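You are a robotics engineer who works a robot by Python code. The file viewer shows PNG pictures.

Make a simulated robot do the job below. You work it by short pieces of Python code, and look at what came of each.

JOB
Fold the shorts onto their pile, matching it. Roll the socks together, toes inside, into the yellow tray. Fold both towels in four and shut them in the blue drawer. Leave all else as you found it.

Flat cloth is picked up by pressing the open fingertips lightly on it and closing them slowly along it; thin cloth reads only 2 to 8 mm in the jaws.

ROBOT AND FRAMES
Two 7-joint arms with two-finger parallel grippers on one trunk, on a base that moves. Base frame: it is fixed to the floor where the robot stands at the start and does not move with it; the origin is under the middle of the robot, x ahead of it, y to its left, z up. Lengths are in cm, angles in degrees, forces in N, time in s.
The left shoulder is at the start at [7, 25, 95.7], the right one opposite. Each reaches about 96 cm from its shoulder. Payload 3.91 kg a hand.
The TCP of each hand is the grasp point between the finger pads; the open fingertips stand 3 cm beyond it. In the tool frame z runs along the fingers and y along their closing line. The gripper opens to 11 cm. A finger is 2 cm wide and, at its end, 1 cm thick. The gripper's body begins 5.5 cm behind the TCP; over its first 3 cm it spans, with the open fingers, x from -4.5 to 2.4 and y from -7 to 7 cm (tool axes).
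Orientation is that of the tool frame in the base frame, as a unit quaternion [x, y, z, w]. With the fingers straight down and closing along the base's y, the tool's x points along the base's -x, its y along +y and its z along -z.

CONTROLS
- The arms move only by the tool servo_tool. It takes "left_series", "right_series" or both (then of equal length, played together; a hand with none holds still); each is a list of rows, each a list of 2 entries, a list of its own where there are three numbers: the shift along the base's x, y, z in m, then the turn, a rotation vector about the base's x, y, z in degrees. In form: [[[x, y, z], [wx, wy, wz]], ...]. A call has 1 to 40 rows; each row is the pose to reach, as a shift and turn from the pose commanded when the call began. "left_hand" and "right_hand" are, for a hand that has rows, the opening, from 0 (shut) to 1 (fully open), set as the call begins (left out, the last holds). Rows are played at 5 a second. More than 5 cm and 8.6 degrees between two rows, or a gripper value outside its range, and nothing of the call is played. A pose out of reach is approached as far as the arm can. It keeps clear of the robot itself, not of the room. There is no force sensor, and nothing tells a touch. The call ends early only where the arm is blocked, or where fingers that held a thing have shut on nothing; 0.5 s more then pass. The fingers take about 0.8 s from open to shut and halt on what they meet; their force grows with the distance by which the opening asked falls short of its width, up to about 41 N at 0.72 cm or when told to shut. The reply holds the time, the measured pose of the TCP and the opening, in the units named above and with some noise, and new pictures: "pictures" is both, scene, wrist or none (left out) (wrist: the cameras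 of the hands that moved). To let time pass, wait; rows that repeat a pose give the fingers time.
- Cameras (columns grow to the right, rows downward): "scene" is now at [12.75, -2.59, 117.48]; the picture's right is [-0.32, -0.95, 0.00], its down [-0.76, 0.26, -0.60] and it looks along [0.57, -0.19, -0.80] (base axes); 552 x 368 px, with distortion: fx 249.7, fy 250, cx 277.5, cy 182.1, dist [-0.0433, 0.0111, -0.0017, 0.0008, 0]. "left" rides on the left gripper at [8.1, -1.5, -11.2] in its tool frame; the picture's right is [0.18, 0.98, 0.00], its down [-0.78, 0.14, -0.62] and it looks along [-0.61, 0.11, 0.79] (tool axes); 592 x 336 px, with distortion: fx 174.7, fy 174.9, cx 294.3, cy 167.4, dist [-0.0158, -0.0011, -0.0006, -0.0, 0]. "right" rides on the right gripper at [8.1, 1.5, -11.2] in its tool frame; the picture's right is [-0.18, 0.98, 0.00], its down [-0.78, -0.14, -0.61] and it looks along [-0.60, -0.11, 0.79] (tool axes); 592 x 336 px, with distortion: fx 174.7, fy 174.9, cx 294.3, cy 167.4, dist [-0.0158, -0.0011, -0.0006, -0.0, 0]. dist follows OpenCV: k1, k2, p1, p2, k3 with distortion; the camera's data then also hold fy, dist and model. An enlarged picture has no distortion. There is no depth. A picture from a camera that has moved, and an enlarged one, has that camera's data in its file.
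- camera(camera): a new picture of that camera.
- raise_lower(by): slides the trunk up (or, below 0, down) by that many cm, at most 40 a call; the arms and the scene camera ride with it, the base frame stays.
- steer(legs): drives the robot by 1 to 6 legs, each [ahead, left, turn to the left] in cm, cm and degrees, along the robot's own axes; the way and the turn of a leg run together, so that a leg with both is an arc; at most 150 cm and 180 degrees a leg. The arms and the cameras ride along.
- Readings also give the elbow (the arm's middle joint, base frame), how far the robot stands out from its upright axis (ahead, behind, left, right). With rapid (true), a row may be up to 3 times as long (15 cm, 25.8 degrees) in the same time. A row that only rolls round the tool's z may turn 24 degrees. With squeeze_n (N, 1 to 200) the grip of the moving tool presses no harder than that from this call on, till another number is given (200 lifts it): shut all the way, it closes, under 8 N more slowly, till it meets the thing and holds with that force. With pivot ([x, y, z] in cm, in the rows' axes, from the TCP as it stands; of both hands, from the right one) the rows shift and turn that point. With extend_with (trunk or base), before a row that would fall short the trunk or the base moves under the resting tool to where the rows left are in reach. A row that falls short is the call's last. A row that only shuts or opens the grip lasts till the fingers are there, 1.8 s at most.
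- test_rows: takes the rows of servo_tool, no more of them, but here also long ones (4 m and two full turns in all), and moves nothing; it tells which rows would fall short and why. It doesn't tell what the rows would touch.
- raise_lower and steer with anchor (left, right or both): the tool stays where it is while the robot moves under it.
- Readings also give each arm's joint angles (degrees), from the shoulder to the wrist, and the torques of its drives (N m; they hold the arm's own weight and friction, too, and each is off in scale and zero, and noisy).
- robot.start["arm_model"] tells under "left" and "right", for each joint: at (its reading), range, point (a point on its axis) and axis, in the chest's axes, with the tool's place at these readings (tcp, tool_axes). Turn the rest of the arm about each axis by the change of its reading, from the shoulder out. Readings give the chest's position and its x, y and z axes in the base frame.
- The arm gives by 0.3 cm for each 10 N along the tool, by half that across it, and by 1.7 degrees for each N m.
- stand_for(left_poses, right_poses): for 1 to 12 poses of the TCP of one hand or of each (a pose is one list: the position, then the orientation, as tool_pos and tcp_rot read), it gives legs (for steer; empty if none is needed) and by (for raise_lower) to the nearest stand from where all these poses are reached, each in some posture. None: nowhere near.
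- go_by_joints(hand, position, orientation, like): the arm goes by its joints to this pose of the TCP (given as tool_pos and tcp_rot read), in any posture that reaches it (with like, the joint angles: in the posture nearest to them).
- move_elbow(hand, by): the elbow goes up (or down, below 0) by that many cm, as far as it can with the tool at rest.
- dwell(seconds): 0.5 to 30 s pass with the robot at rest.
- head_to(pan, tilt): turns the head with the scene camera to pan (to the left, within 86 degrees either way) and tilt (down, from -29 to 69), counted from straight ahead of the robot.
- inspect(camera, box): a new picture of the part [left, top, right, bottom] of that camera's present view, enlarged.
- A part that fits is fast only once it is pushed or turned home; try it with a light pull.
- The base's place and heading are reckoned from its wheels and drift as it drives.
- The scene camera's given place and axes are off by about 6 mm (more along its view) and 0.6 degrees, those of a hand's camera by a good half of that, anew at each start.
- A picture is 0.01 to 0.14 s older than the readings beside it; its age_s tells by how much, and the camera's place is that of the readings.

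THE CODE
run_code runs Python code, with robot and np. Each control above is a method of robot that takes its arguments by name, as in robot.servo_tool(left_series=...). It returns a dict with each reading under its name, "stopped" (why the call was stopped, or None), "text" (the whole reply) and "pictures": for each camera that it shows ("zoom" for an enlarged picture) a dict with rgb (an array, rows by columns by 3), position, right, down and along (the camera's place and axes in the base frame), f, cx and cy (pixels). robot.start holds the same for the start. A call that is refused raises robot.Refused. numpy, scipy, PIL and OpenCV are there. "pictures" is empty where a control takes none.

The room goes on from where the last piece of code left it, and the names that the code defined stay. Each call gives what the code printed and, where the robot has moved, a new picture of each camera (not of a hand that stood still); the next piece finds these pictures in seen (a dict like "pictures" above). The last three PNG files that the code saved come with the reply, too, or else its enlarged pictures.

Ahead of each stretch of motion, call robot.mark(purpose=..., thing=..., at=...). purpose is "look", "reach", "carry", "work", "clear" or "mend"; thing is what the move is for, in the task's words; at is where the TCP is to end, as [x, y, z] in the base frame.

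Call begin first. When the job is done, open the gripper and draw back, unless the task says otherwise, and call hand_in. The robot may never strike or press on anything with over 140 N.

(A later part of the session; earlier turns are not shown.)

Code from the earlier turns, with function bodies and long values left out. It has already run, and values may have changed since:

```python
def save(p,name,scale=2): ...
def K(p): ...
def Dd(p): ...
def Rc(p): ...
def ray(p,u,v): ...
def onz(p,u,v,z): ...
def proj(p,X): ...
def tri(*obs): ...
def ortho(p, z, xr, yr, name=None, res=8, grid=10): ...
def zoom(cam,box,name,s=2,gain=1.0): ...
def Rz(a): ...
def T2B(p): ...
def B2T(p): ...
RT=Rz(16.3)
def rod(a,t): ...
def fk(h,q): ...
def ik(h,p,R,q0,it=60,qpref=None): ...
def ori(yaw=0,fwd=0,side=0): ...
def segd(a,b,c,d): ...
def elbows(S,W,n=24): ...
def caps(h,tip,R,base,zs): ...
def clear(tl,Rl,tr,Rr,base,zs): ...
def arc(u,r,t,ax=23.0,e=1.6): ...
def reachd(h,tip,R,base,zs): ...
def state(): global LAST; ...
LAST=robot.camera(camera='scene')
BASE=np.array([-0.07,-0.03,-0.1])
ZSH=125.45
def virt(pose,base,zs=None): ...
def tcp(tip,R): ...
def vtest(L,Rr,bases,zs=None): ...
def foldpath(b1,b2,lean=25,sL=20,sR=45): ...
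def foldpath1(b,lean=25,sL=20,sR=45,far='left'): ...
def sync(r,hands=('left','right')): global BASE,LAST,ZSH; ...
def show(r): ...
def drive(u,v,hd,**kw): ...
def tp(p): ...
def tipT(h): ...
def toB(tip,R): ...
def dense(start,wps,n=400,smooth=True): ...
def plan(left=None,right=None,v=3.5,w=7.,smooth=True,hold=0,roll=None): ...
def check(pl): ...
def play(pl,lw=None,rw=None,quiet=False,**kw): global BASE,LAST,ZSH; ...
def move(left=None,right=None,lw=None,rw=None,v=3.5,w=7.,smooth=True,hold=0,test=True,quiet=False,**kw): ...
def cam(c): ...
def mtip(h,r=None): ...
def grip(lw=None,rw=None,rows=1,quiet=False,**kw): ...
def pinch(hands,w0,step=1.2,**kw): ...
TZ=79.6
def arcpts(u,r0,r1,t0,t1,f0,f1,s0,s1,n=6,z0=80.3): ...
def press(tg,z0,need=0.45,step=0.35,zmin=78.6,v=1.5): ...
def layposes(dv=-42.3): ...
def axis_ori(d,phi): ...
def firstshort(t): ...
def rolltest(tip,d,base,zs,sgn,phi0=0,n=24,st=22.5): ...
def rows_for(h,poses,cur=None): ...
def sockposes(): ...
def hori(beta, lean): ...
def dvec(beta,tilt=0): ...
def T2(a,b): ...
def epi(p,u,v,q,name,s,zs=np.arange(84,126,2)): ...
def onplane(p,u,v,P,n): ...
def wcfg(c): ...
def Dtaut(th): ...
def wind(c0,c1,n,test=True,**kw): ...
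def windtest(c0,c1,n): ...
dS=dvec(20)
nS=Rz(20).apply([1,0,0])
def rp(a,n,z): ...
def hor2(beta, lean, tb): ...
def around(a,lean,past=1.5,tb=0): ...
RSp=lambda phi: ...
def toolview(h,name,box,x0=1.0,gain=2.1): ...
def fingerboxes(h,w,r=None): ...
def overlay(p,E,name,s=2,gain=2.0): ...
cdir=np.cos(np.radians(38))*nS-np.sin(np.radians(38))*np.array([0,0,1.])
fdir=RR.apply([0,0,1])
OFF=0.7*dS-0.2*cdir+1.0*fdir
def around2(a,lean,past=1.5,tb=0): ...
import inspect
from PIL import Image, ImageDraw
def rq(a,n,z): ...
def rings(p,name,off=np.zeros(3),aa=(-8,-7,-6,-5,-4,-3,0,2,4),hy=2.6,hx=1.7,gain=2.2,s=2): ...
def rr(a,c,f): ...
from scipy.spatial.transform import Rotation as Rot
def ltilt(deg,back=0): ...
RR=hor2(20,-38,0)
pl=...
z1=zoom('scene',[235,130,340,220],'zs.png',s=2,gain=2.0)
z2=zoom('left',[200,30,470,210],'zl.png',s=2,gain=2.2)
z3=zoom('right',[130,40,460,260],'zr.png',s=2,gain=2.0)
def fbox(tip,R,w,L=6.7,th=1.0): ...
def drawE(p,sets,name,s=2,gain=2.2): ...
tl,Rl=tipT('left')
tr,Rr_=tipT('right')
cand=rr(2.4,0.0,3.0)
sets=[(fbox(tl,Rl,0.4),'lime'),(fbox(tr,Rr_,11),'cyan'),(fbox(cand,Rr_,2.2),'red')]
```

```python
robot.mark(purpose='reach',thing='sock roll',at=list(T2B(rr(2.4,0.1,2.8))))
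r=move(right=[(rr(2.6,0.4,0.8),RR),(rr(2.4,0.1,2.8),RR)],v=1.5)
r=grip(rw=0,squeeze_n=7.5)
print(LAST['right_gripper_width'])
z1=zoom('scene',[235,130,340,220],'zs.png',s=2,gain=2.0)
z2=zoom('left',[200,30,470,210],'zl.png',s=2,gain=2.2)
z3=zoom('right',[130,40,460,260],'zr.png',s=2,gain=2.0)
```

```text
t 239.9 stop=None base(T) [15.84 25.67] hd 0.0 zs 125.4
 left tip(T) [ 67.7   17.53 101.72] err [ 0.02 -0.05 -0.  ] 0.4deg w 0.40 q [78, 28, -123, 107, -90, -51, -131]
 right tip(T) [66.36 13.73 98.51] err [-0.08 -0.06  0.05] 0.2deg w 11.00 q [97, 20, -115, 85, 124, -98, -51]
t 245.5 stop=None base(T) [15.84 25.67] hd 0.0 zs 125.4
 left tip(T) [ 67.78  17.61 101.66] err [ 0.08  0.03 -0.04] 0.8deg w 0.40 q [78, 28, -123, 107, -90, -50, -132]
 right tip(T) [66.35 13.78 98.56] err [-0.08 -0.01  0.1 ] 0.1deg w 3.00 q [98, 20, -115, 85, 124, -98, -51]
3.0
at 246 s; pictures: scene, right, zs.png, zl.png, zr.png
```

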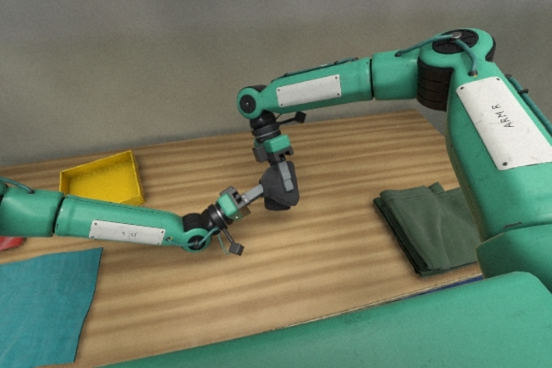

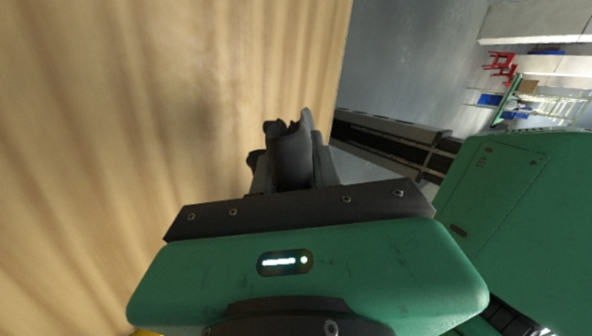

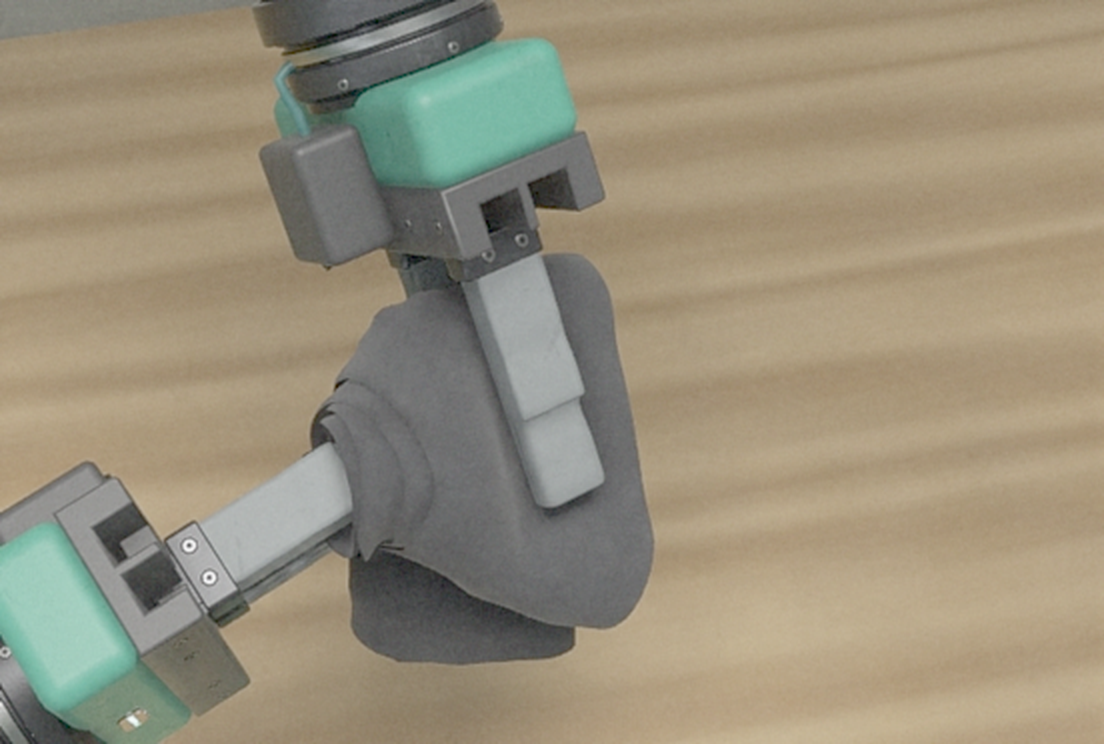

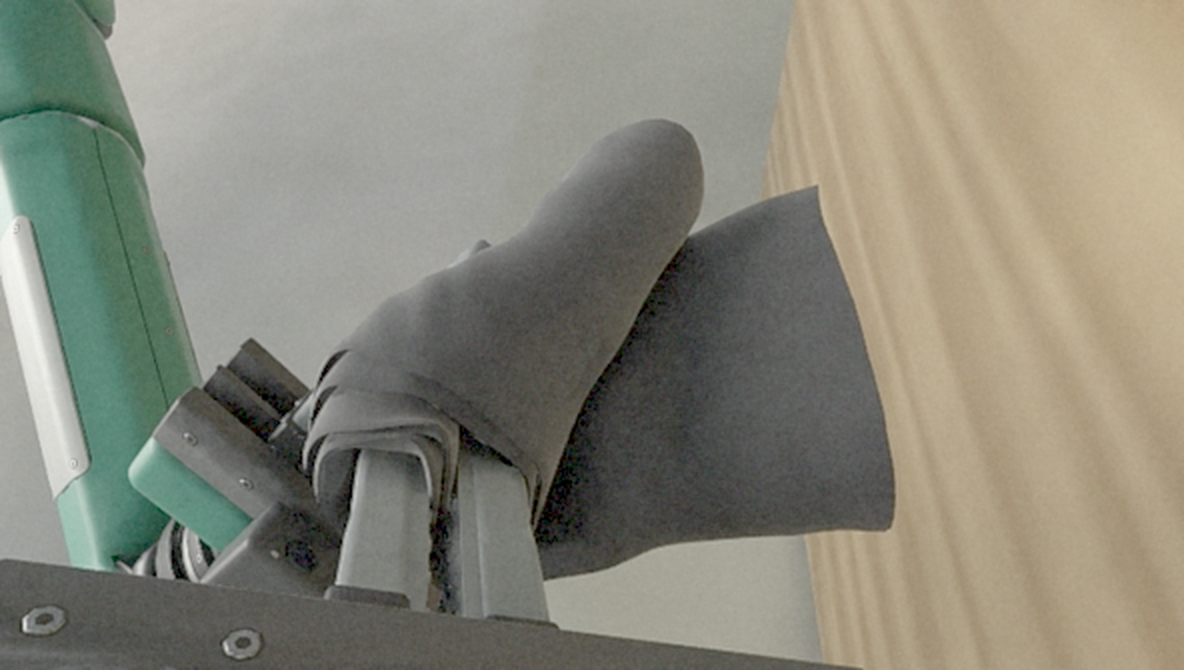

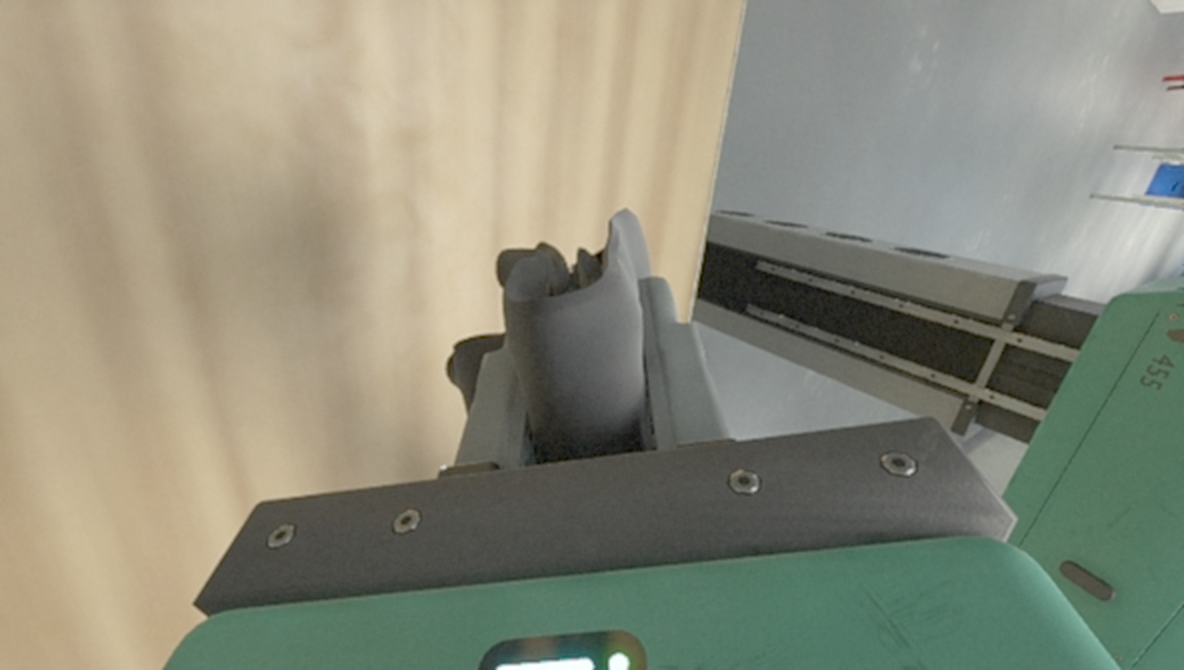

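```python
robot.mark(purpose='clear',thing='left fingers out of the sock roll',at=list(T2B(ltilt(15,1.5)[0])))
r=grip(lw=0.85,rw=0,squeeze_n=14,rows=2)
print(LAST['right_gripper_width'],LAST['left_gripper_width'])
r=move(left=[ltilt(15,1.4)],v=0.5)
z1=zoom('scene',[235,130,340,220],'zs.png',s=2,gain=2.0)
z2=zoom('left',[200,30,470,210],'zl.png',s=2,gain=2.2)
z3=zoom('right',[200,70,380,190],'zr.png',s=2,gain=2.0)
```

```text
t 247.4 stop=None base(T) [15.84 25.67] hd 0.0 zs 125.4
 left tip(T) [ 67.71  17.62 101.66] err [ 0.03  0.04 -0.07] 0.3deg w 0.80 q [78, 28, -123, 106, -91, -51, -131]
 right tip(T) [66.28 13.79 98.49] err [-0.15  0.01  0.03] 0.3deg w 2.04 q [98, 20, -115, 85, 124, -98, -52]
2.04 0.8
t 248.8 stop=None base(T) [15.84 25.67] hd 0.0 zs 125.4
 left tip(T) [ 67.26  18.82 101.38] err [ 0.06 -0.03  0.  ] 0.3deg w 0.84 q [78, 30, -124, 107, -92, -51, -130]
 right tip(T) [66.39 13.82 98.47] err [-0.04  0.03  0.01] 0.4deg w 1.72 q [97, 20, -115, 85, 124, -98, -52]
at 250 s; pictures: scene, right, left, zs.png, zl.png, zr.png
```

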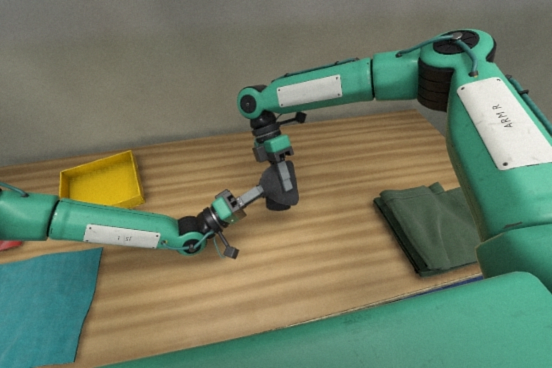

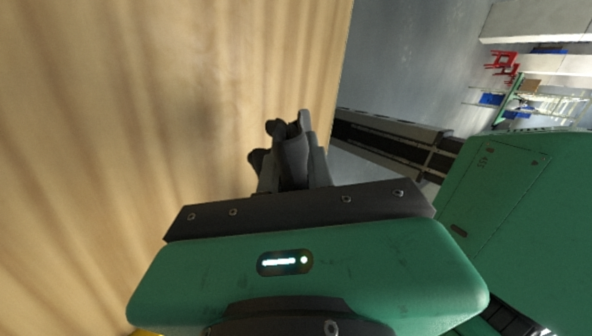

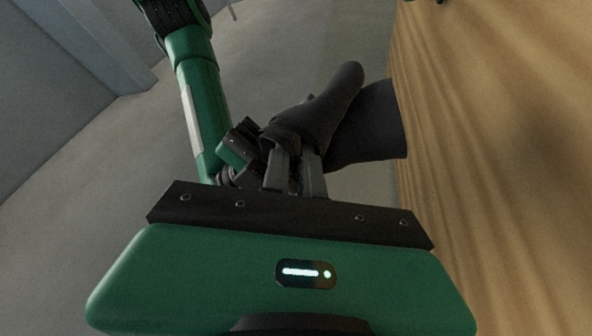

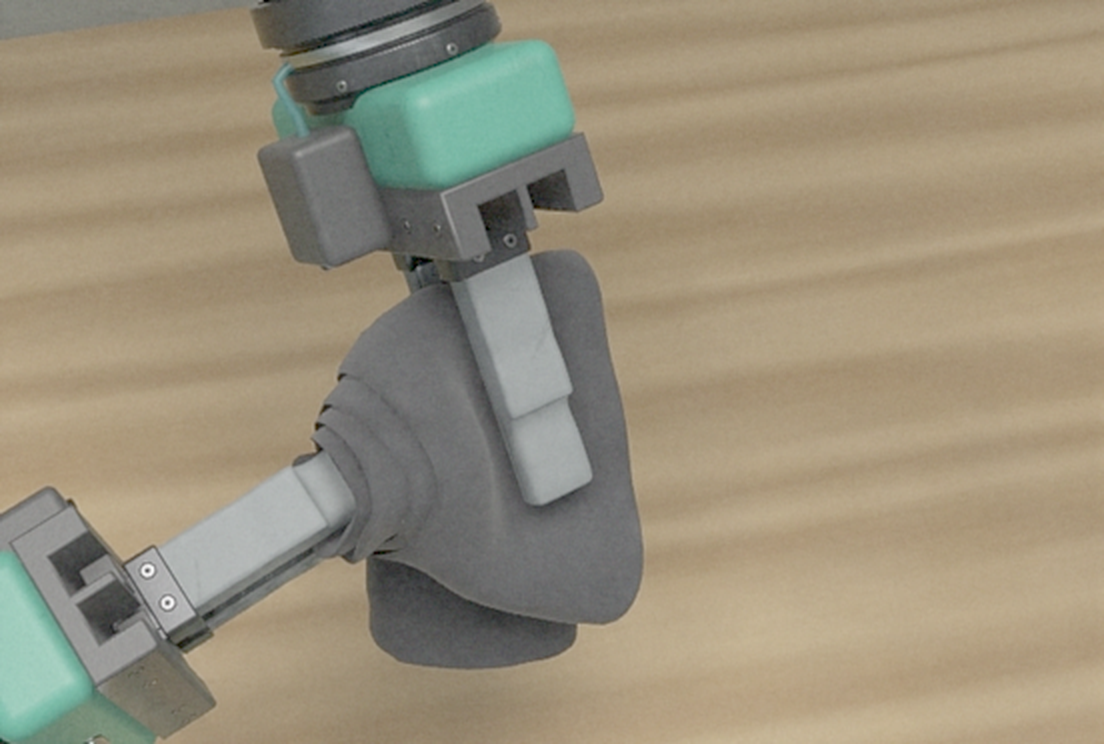

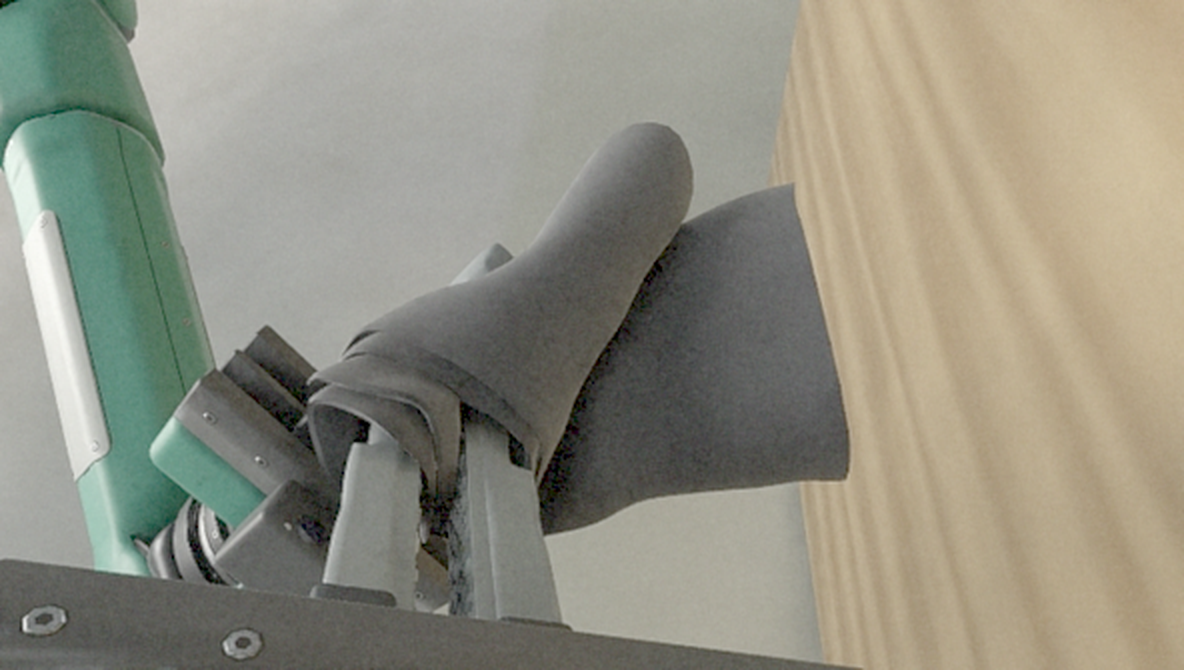

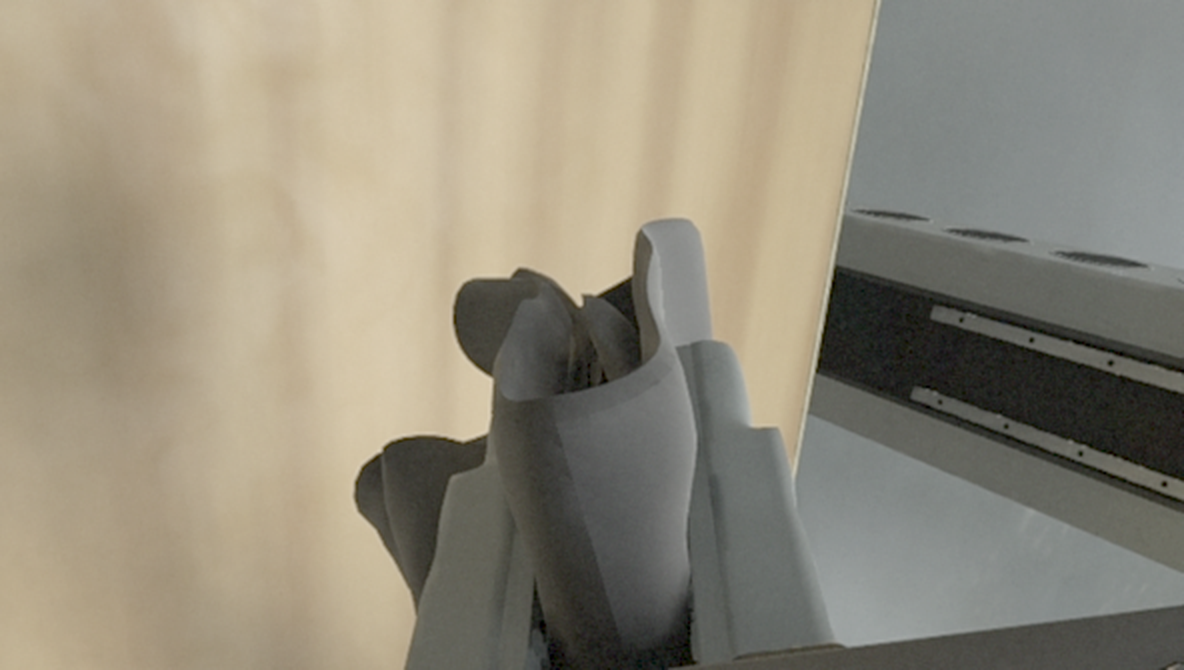

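```python
robot.mark(purpose='clear',thing='left fingers out of the sock roll',at=list(T2B(ltilt(15,8)[0])))
r=move(left=[ltilt(15,4.0)],v=0.6)
r=move(left=[ltilt(15,8.0)],v=1.5)
z1=zoom('scene',[235,130,340,220],'zs.png',s=2,gain=2.0)
z2=zoom('left',[230,50,410,170],'zl.png',s=2,gain=2.4)
z3=zoom('right',[200,70,380,190],'zr.png',s=2,gain=2.0)
```

```text
t 251.2 stop=None base(T) [15.84 25.67] hd 0.0 zs 125.4
 left tip(T) [ 66.37  21.15 100.74] err [ 0.02 -0.06  0.03] 0.3deg w 0.84 q [78, 32, -126, 109, -95, -53, -130]
 right tip(T) [66.39 13.79 98.48] err [-0.05  0.    0.02] 0.4deg w 1.72 q [97, 20, -115, 85, 124, -98, -52]
t 252.3 stop=None base(T) [15.84 25.67] hd 0.0 zs 125.4
 left tip(T) [64.99 24.85 99.68] err [-0.03  0.    0.01] 0.4deg w 0.84 q [76, 38, -126, 111, -101, -52, -127]
 right tip(T) [66.39 13.81 98.5 ] err [-0.04  0.02  0.04] 0.4deg w 1.72 q [97, 20, -115, 85, 124, -98, -52]
at 253 s; pictures: scene, left, zs.png, zl.png, zr.png
```

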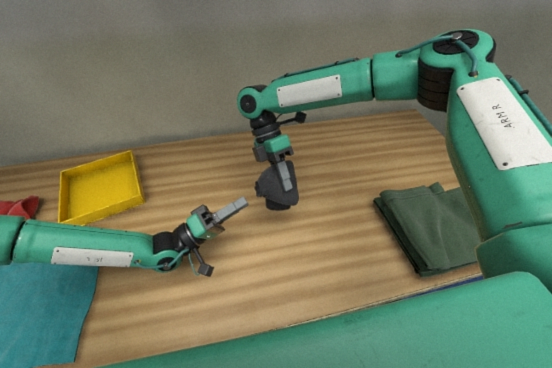

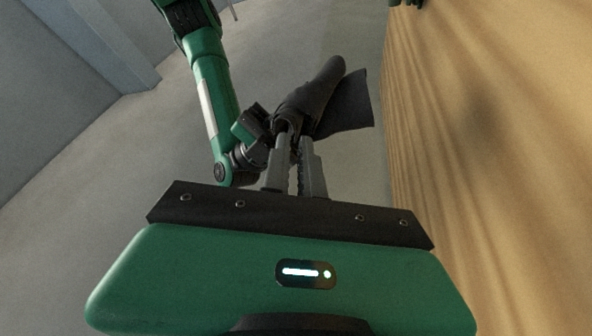

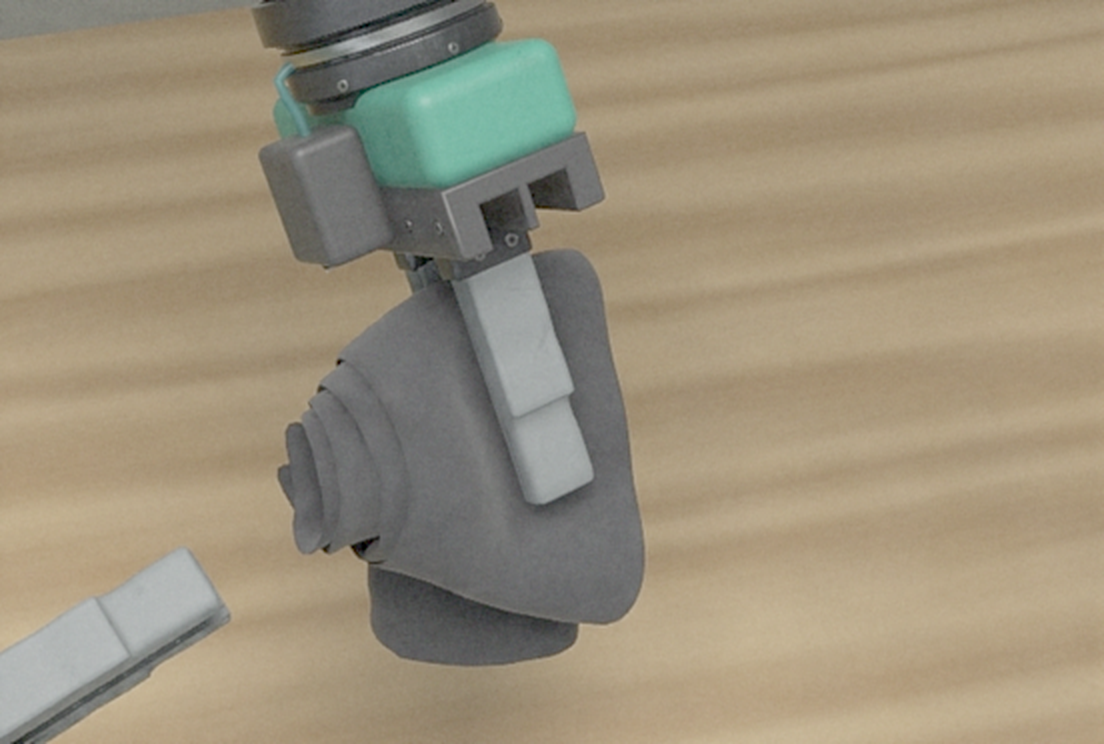

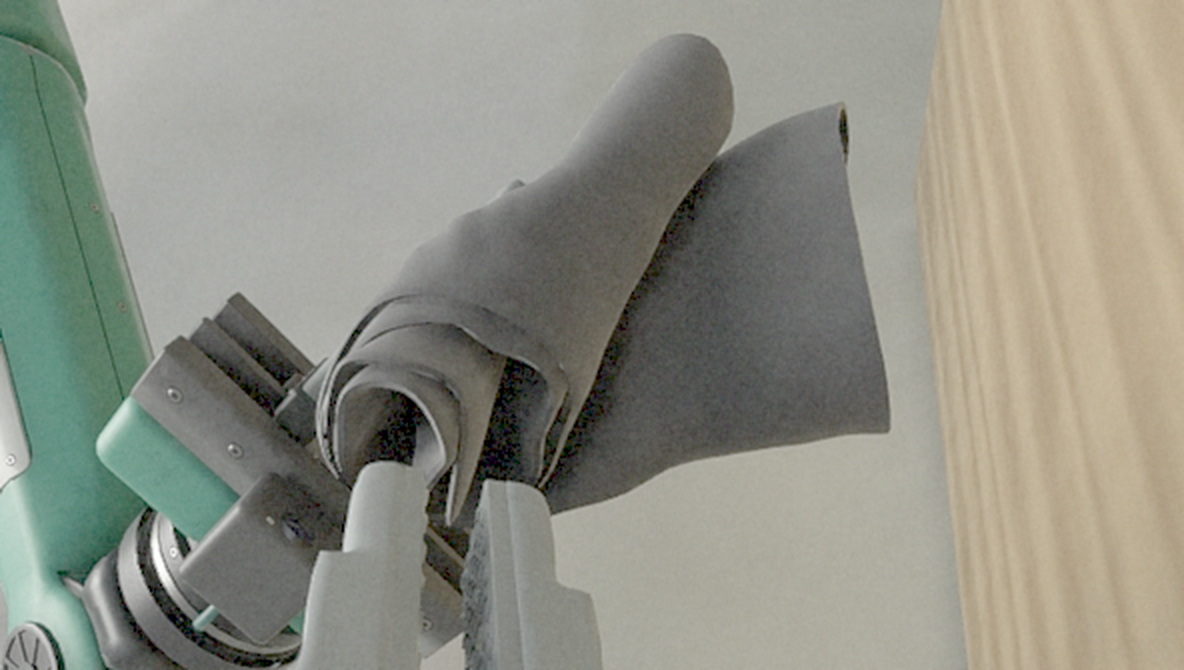

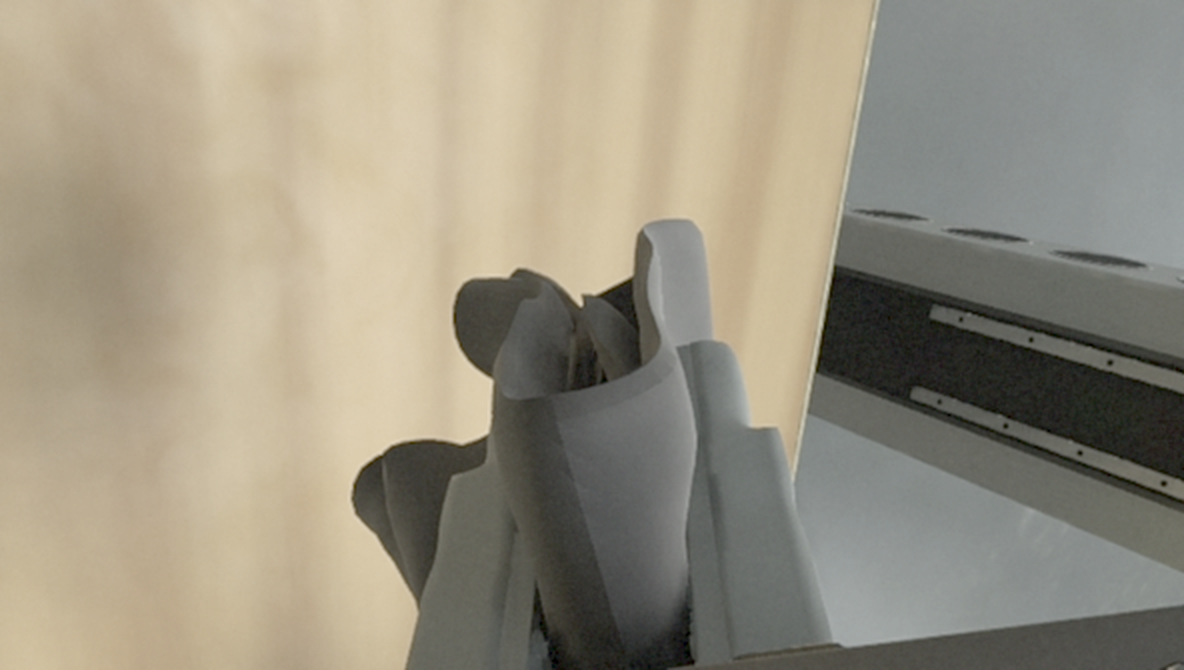

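```python
Z1,Z2,Z3=tp(z1),tp(z2),tp(z3)
def h(p): return ((p[0]-0.5)/2,(p[1]-0.5)/2)
tr,Rr_=tipT('right')
def rel(P):
    d=P-tr; return np.round([d@dS,d@nS,d[2],d@cdir,d@fdir],1)
for a,b in [((842,103),(572,645)),((889,431),(390,655)),((690,35),(615,622))]:
    o=tri((Z2,*h(a)),(Z1,*h(b))); print(o, rel(o[0] if isinstance(o,tuple) else o))
zt=zoom('scene',[50,140,155,230],'zt.png',s=2,gain=1.0)
ps=cam('scene'); save(ps,'s.png')
```

```text
(array([64.71, 13.72, 93.12]), [0.56, 0.56]) [-0.5 -1.6 -5.3  2.   5.2]
(array([66.84, 19.88, 91.97]), [1.25, 1.25]) [-5.6  2.5 -6.5  5.9  3.5]
(array([63.32, 12.85, 96.14]), [0.57, 0.57]) [-0.2 -3.2 -2.3 -1.1  3.8]
at 253 s; pictures: zt.png, s.png
```

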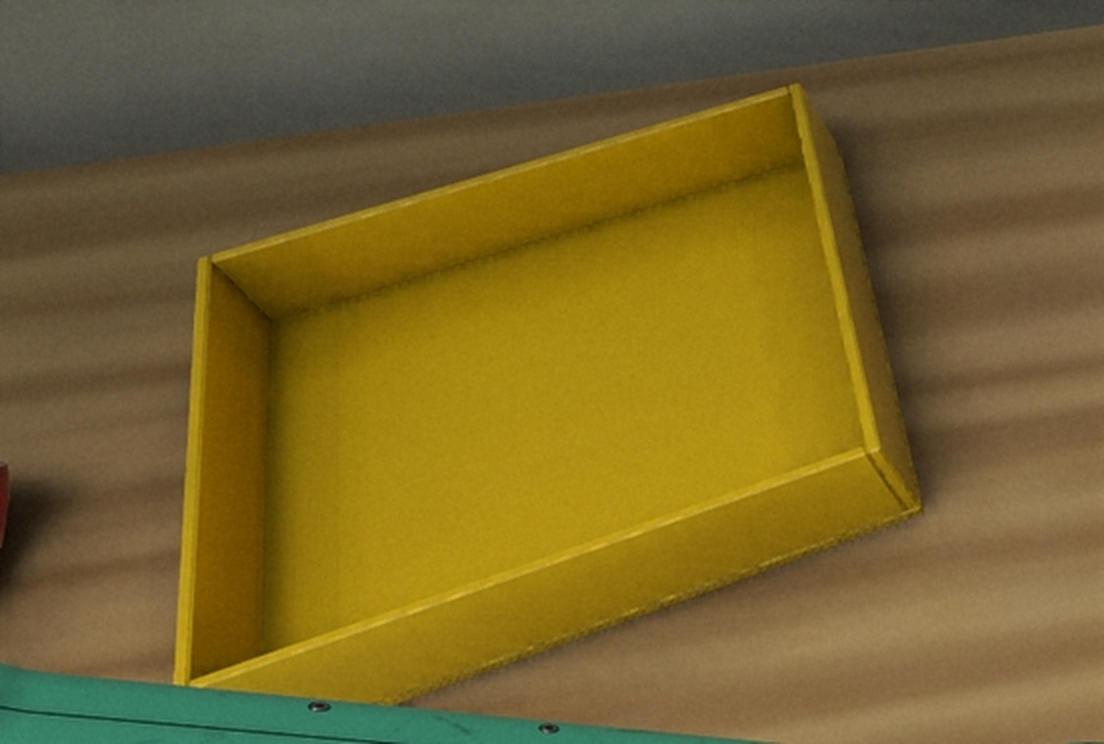

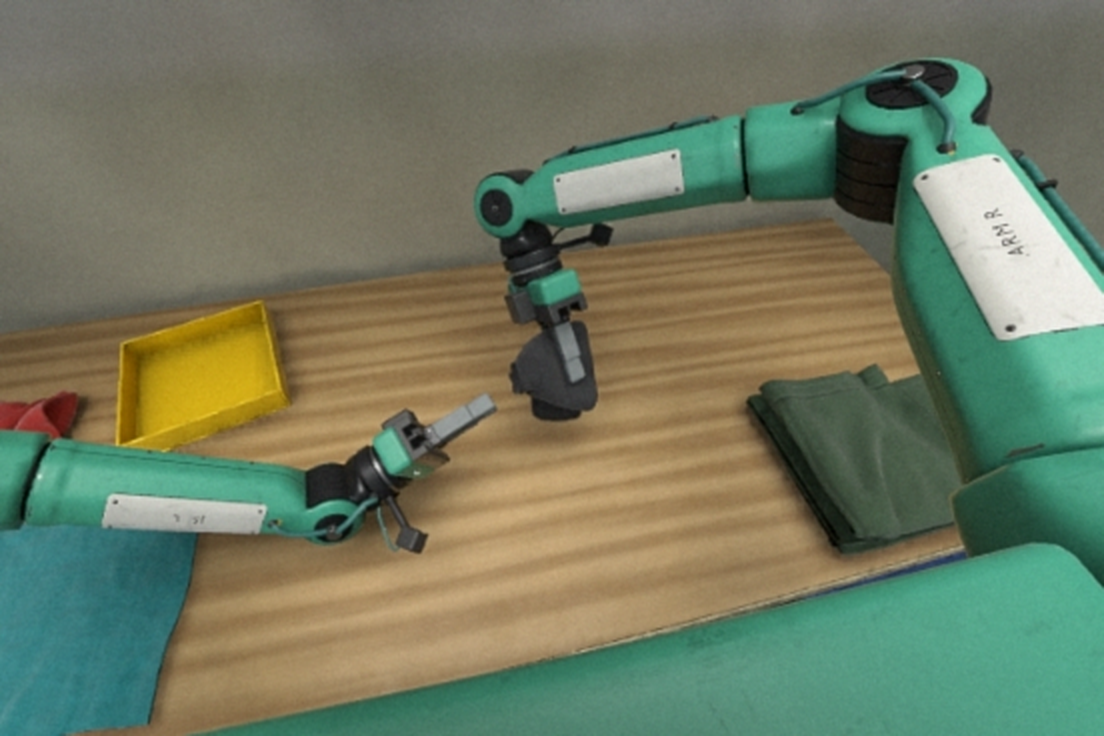

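```python
ZT=tp(zt)
b=onz(ZT,*h((921,510)),TZ); print('near right bottom',b)
# height from the vertical corner
for zz in (83.6,84.6,85.6,86.6): print(zz,np.round(onz(ZT,*h((879,450)),zz),1))
for name,p in [('NR',(879,450)),('FR',(800,84)),('FL',(199,257)),('NL',(174,686))]:
    print(name,np.round(onz(ZT,*h(p),85.0),1))
print('floor FL',onz(ZT,*h((272,318)),80.0),'floor FR',onz(ZT,*h((805,162)),80.0))
```

```text
near right bottom [84.9  57.63 79.6 ]
83.6 [85.  57.7 83.6]
84.6 [84.1 57.2 84.6]
85.6 [83.3 56.6 85.6]
86.6 [82.4 56.1 86.6]
NR [83.8 56.9 85. ]
FR [106.4  63.4  85. ]
FL [100.4  86.4  85. ]
NL [78. 80. 85.]
floor FL [101.42  86.88  80.  ] floor FR [106.82  65.35  80.  ]
at 253 s; pictures: none, as the robot has not moved
```

```python
print(vtest.__doc__, drive.__doc__, hor2.__doc__)
import dis
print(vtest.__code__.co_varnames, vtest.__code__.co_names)
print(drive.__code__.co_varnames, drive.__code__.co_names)
print(BASE, ZSH)
print(np.round(hor2(15,50,0).as_matrix(),2)); print(np.round(ori(90,50,0).as_matrix(),2)); print(np.round(ori(-90,50,0).as_matrix(),2))
print(np.round(tipT('left')[1].as_matrix(),2))
```

```text
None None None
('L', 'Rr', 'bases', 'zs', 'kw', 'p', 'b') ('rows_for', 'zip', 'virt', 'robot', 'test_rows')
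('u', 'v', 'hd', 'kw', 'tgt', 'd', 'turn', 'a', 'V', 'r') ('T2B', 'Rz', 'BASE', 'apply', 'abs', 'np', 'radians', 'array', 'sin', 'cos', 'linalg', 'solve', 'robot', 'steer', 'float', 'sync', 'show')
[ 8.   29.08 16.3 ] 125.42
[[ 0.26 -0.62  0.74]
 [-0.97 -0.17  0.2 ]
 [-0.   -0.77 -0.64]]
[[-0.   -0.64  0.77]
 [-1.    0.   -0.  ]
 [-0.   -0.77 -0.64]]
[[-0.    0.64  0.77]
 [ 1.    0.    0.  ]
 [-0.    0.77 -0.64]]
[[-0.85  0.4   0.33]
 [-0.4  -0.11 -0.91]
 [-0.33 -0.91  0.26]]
at 253 s; pictures: none, as the robot has not moved
```

```python
def baseB(u,v,hd=0):
    p=T2B(np.array([u,v,0.])); return np.array([p[0],p[1],16.3+hd])
dT=dvec(15); nT=np.array([np.cos(np.radians(15)),np.sin(np.radians(15)),0]); CT=np.array([93.4,72.6,0])
def tr_(a,n,z): return CT+a*dT+n*nT+np.array([0,0,z])
seq=[(tr_(2.5,-14,98),hor2(15,0,0)),(tr_(2.5,-4,93),hor2(15,15,0)),(tr_(2.5,-2,88),hor2(15,20,0)),(tr_(2.5,4,83),hor2(15,50,0))]
Lr=(np.array([57,94,97.]),ori(-90,0,0))
for u,v in [(13,81),(16,81),(20,81)]:
    b=baseB(u,v)
    try:
        print(u,v,vtest(None,[tcp(*s) for s in seq],[b]*len(seq)))
    except Exception as e: print('E',e)
pl=plan(left=[(np.array([62,33,102.]),Rot.from_rotvec(0.5*(ori(-90,0,0)*tipT('left')[1].inv()).as_rotvec())*tipT('left')[1]),(np.array([59,42,99.]),ori(-90,0,0))])
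print(np.degrees((ori(-90,0,0)*tipT('left')[1].inv()).as_rotvec()))
print(check(pl))
```

```text
13 81 right hand would fall short: row 1, 2, 3, 4 (row 1: the arm is stretched; short by 0.9 cm and 1.0 degrees; no clear posture reaches the last pose from here; it does with the base 10.0 cm ahead and 0.0 to the left and the trunk moved by -15.0; with extend_with the robot looks for a place from which the rows are in reach)
16 81 right hand would fall short: row 2, 3, 4 (row 2: joint 4 at its end (1 is at the shoulder); short by 4.9 cm and 7.0 degrees; the last pose is in reach with the trunk moved by -15.0 cm; with extend_with the robot looks for a place from which the rows are in reach)
20 81 every row is in reach
[102.77 -47.92 -61.52]
left hand would fall short: row 11, 12, 13, 14, 15, 16, 17, 18, 19, 20 (row 11: joint 3, 5 at its end (1 is at the shoulder); short by 1.1 cm and 8.0 degrees; another posture of the arm reaches the last pose; with extend_with the robot looks for a place from which the rows are in reach)
at 253 s; pictures: scene
```

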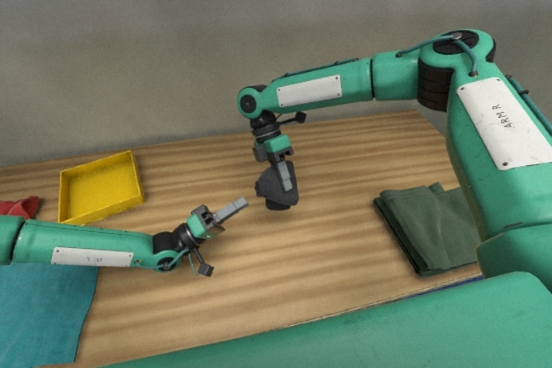

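```python
import types
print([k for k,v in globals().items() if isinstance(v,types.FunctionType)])
am=robot.start['arm_model']
for s in ('left','right'):
    print(s, am[s].keys() if isinstance(am[s],dict) else type(am[s]))
    print(am[s])
print(robot.start['left_joint angles'],robot.start['right_joint angles'])
```

```text
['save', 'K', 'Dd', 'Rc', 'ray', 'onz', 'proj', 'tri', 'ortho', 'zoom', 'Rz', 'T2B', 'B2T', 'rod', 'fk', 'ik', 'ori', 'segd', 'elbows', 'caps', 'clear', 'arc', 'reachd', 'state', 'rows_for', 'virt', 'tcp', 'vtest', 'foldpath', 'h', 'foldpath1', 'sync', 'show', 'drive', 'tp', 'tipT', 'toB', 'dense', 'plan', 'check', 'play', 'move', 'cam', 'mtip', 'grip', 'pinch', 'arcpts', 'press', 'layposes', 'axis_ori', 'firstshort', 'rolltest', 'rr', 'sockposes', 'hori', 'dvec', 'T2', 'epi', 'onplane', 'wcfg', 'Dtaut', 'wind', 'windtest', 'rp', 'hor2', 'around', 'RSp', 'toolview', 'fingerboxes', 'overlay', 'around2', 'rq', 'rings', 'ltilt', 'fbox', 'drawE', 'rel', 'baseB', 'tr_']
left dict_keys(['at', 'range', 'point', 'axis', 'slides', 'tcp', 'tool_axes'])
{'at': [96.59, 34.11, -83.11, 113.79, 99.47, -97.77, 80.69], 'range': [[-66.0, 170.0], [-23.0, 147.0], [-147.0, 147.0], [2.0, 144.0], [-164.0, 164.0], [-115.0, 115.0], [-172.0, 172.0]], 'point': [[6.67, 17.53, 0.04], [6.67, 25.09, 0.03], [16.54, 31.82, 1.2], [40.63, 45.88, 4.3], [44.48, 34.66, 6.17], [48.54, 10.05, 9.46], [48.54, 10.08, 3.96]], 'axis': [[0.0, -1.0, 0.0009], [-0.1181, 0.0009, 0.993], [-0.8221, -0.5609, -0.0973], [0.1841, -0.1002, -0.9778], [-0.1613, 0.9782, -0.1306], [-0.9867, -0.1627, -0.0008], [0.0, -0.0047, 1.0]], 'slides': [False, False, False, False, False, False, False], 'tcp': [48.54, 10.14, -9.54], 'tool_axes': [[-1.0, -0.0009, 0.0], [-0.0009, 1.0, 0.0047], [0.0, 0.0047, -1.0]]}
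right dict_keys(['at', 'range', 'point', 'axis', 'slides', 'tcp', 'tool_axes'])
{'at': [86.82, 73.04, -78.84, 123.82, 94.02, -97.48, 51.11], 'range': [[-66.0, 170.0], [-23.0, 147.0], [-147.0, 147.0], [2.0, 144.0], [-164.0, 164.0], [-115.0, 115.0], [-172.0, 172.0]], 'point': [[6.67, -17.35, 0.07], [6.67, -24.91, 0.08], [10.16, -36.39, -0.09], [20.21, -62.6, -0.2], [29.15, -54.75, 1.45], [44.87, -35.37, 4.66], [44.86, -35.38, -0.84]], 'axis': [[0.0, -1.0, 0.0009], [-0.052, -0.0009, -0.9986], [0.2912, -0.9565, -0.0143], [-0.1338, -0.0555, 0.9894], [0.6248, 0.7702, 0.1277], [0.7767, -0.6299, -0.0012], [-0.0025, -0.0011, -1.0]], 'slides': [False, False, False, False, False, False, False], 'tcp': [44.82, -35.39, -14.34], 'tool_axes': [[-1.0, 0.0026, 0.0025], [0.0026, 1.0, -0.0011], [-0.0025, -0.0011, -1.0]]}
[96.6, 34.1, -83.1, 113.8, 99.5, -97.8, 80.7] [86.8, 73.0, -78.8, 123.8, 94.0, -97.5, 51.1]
at 253 s; pictures: none, as the robot has not moved
```

```python
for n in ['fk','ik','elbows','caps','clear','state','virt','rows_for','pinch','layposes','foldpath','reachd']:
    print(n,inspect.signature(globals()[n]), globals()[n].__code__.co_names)
o=fk('left',np.array(LAST['left_joint angles']))
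print(o)
print(LAST['chest position'])
```

```text
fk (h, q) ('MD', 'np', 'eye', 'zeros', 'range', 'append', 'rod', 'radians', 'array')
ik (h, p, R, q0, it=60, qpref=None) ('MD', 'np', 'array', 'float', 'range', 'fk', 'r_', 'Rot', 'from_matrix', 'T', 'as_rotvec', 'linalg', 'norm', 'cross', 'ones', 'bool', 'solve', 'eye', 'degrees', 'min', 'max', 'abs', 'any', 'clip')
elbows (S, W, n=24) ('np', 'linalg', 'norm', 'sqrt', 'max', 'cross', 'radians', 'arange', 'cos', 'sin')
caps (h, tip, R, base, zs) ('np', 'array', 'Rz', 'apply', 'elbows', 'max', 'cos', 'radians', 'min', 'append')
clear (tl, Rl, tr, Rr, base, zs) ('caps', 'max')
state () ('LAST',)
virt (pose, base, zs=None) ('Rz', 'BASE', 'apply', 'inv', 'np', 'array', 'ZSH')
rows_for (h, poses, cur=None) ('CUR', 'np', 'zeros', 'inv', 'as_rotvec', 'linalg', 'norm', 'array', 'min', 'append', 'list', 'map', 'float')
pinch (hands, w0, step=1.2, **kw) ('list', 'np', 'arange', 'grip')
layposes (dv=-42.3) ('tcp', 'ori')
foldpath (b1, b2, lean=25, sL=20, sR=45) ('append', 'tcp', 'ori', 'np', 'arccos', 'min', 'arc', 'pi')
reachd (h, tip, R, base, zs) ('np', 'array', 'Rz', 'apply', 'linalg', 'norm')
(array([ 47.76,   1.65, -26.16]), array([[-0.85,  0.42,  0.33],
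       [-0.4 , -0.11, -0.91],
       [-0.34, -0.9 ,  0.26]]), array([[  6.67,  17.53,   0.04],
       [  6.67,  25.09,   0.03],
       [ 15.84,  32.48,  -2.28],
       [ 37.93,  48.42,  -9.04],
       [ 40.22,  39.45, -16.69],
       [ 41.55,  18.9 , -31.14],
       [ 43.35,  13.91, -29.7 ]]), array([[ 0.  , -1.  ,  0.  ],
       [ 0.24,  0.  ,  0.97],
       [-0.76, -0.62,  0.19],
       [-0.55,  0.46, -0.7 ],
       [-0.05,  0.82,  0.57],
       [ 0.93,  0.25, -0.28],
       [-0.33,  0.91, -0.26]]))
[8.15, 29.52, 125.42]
at 253 s; pictures: none, as the robot has not moved
```

```python
def chest():
    return np.array(LAST['chest position']), np.array(LAST['chest axes']).T
def ikT(hd,tip,R,q0,qpref=None):
    c,A=chest(); p,Rb=tcp(tip,R)
    return ik(hd,A.T@(p-c),A.T@Rb.as_matrix(),q0,qpref=qpref)
def fkT(hd,q):
    c,A=chest(); p,Rm,pts,ax=fk(hd,np.array(q))
    tip=p+3*Rm[:,2]
    f=lambda x:B2T(c+A@x)
    return f(tip), RT.inv().as_matrix()@A@Rm, [f(x) for x in pts]
o=ikT('left',np.array([60,42,102.]),ori(-90,0,0),[97,20,-100,95,110,-98,-20]); print(o)
oa=ikT('left',np.array([61,38,106.]),tipT('left')[1],LAST['left_joint angles']); print(oa)
qa=np.array(oa[0]); qb=np.array(o[0])
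for q0 in (np.array(LAST['left_joint angles']),qa):
  for s in np.linspace(0,1,9):
    t,Rm,pts=fkT('left',q0+(qb-q0)*s); print(round(s,2),np.round(t,0),np.round(Rm[:,2],2),'cam',np.round(t+8.1*Rm[:,0]-14.2*Rm[:,2],0),'wrist',np.round(pts[5],0))
  print()
```

```text
(array([ 95.03,  14.9 , -98.1 ,  96.77,  93.99, -82.77, -25.  ]), np.float64(0.025401984335689295))
(array([  87.74,   28.22, -126.91,   99.93, -112.92,  -52.71,  -99.46]), np.float64(0.005295141201718166))
0.0 [ 65.  25. 100.] [ 0.33 -0.91  0.26] cam [53. 35. 93.] wrist [58. 45. 94.]
0.12 [ 74.  25. 103.] [ 0.6  -0.76  0.26] cam [ 59.  32. 100.] wrist [61. 42. 97.]
0.25 [ 81.  27. 104.] [ 0.81 -0.56  0.17] cam [ 65.  30. 106.] wrist [ 63.  39. 100.]
0.38 [ 86.  29. 104.] [ 0.94 -0.34 -0.01] cam [ 71.  30. 111.] wrist [ 65.  37. 104.]
0.5 [ 88.  31. 102.] [ 0.96 -0.15 -0.24] cam [ 76.  32. 113.] wrist [ 67.  34. 107.]
0.62 [ 87.  31. 100.] [ 0.86 -0.01 -0.51] cam [ 79.  33. 114.] wrist [ 68.  31. 111.]
0.75 [83. 30. 99.] [ 0.65  0.05 -0.76] cam [ 79.  34. 114.] wrist [ 69.  29. 116.]
0.88 [77. 27. 99.] [ 0.35  0.04 -0.93] cam [ 76.  33. 114.] wrist [ 69.  26. 120.]
1.0 [ 69.  23. 102.] [-0.  0. -1.] cam [ 72.  31. 116.] wrist [ 69.  23. 124.]

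0.0 [ 69.  19. 106.] [ 0.06 -0.96  0.26] cam [ 61.  32. 100.] wrist [ 68.  41. 100.]
0.12 [ 77.  20. 111.] [ 0.38 -0.84  0.38] cam [ 64.  29. 107.] wrist [ 69.  38. 103.]
0.25 [ 84.  22. 114.] [ 0.67 -0.64  0.38] cam [ 69.  28. 114.] wrist [ 70.  36. 106.]
0.38 [ 90.  25. 114.] [ 0.89 -0.4   0.23] cam [ 74.  29. 118.] wrist [ 70.  33. 109.]
0.5 [ 92.  27. 111.] [ 0.98 -0.18 -0.03] cam [ 78.  30. 119.] wrist [ 70.  31. 112.]
0.62 [ 91.  29. 107.] [ 0.93 -0.02 -0.36] cam [ 80.  32. 119.] wrist [ 70.  29. 115.]
0.75 [ 86.  28. 103.] [ 0.73  0.06 -0.68] cam [ 80.  33. 117.] wrist [ 70.  27. 118.]
0.88 [ 79.  26. 101.] [ 0.4   0.05 -0.91] cam [ 77.  33. 116.] wrist [ 70.  25. 121.]
1.0 [ 69.  23. 102.] [-0.  0. -1.] cam [ 72.  31. 116.] wrist [ 69.  23. 124.]
at 253 s; pictures: none, as the robot has not moved
```

```python
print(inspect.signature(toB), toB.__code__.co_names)
def ikT(hd,tip,R,q0,qpref=None):
    c,A=chest(); p=T2B(np.array(tip,float)-3*R.as_matrix()[:,2]); Rb=RT*R
    return ik(hd,A.T@(p-c),A.T@Rb.as_matrix(),q0,qpref=qpref)
print(virt(tcp(np.array([60,42,100.]),ori(0,0,0)),[15.84,25.67,0])[0], T2B(np.array([60,42,103.])))
for u,v in [(10,81),(13,81),(16,81),(20,81)]:
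    print(u,v,vtest(None,[tcp(*s) for s in seq],[[u,v,0]]*len(seq)))
o=ikT('left',np.array([58,46,102.]),ori(-90,0,0),[97,20,-100,95,110,-98,-20]); print(o)
qb=np.array(o[0]); q0=np.array(LAST['left_joint angles'])
for s in np.linspace(0,1,9):
    t,Rm,pts=fkT('left',q0+(qb-q0)*s); print(round(s,2),np.round(t,0),np.round(Rm[:,2],2),'cam',np.round(t+8.1*Rm[:,0]-14.2*Rm[:,2],0),'wrist',np.round(pts[5],0))
```

```text
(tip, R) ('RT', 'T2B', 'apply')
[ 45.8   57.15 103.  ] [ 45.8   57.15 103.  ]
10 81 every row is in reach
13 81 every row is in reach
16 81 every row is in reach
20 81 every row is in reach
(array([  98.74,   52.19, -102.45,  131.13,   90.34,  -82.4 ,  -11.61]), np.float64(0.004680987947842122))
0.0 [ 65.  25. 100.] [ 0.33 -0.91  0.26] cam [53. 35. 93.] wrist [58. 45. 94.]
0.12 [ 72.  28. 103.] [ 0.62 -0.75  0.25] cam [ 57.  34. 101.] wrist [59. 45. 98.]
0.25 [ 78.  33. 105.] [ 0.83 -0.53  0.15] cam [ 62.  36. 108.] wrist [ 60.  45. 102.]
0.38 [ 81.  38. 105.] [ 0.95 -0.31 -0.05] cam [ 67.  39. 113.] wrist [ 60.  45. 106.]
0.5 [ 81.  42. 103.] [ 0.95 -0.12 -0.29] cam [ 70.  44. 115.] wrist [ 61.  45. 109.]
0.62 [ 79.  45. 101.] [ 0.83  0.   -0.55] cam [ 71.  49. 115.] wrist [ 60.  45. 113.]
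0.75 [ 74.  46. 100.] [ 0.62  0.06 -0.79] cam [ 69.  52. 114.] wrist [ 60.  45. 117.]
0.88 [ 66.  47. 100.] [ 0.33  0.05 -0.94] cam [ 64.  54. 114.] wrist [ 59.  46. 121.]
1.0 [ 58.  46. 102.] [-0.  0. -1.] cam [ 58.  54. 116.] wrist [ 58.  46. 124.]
at 253 s; pictures: scene
```

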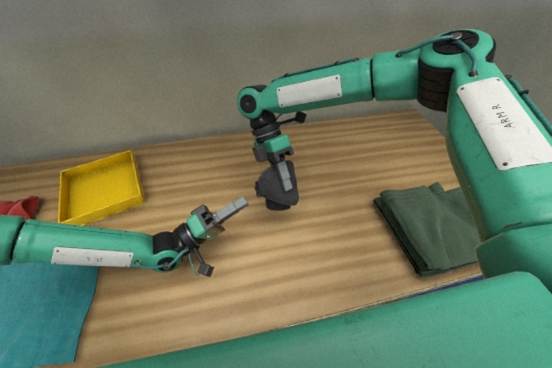

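```python
Lp=[]
for s in np.linspace(0,1,9)[1:]:
    t,Rm,pts=fkT('left',q0+(qb-q0)*s); Lp.append((t,Rot.from_matrix(Rm)))
Lp[-1]=(np.array([58,46,102.]),ori(-90,0,0))
tr0=tipT('right')[0]; tr1=np.array([78,11,100.])
Rp=[(tr0+(tr1-tr0)*s**1.5,hor2(20-5*s,-38+53*s,0)) for s in np.linspace(0,1,9)[1:]]
pl=plan(left=Lp,right=Rp,v=4,w=7.5)
print(check(pl))
robot.mark(purpose='carry',thing='sock roll to the yellow tray',at=list(T2B(tr_(2.5,4,83))))
if 'every row' in str(check(pl)):
    r=play(pl)
    r=robot.head_to(pan=30,tilt=50); sync(r)
    save(r['pictures']['scene'],'s.png')
```

```text
every row is in reach
t 260.2 stop=None base(T) [15.84 25.67] hd 0.0 zs 125.4
 left tip(T) [ 57.95  46.01 101.98] err [-0.07  0.01 -0.02] 0.3deg w 0.84 q [69, 51, -69, 132, 83, -102, -13]
 right tip(T) [77.92 11.04 99.97] err [-0.09  0.05 -0.03] 0.3deg w 1.64 q [105, 36, -116, 105, 85, -62, -35]
at 262 s; pictures: scene, right, left, s.png
```

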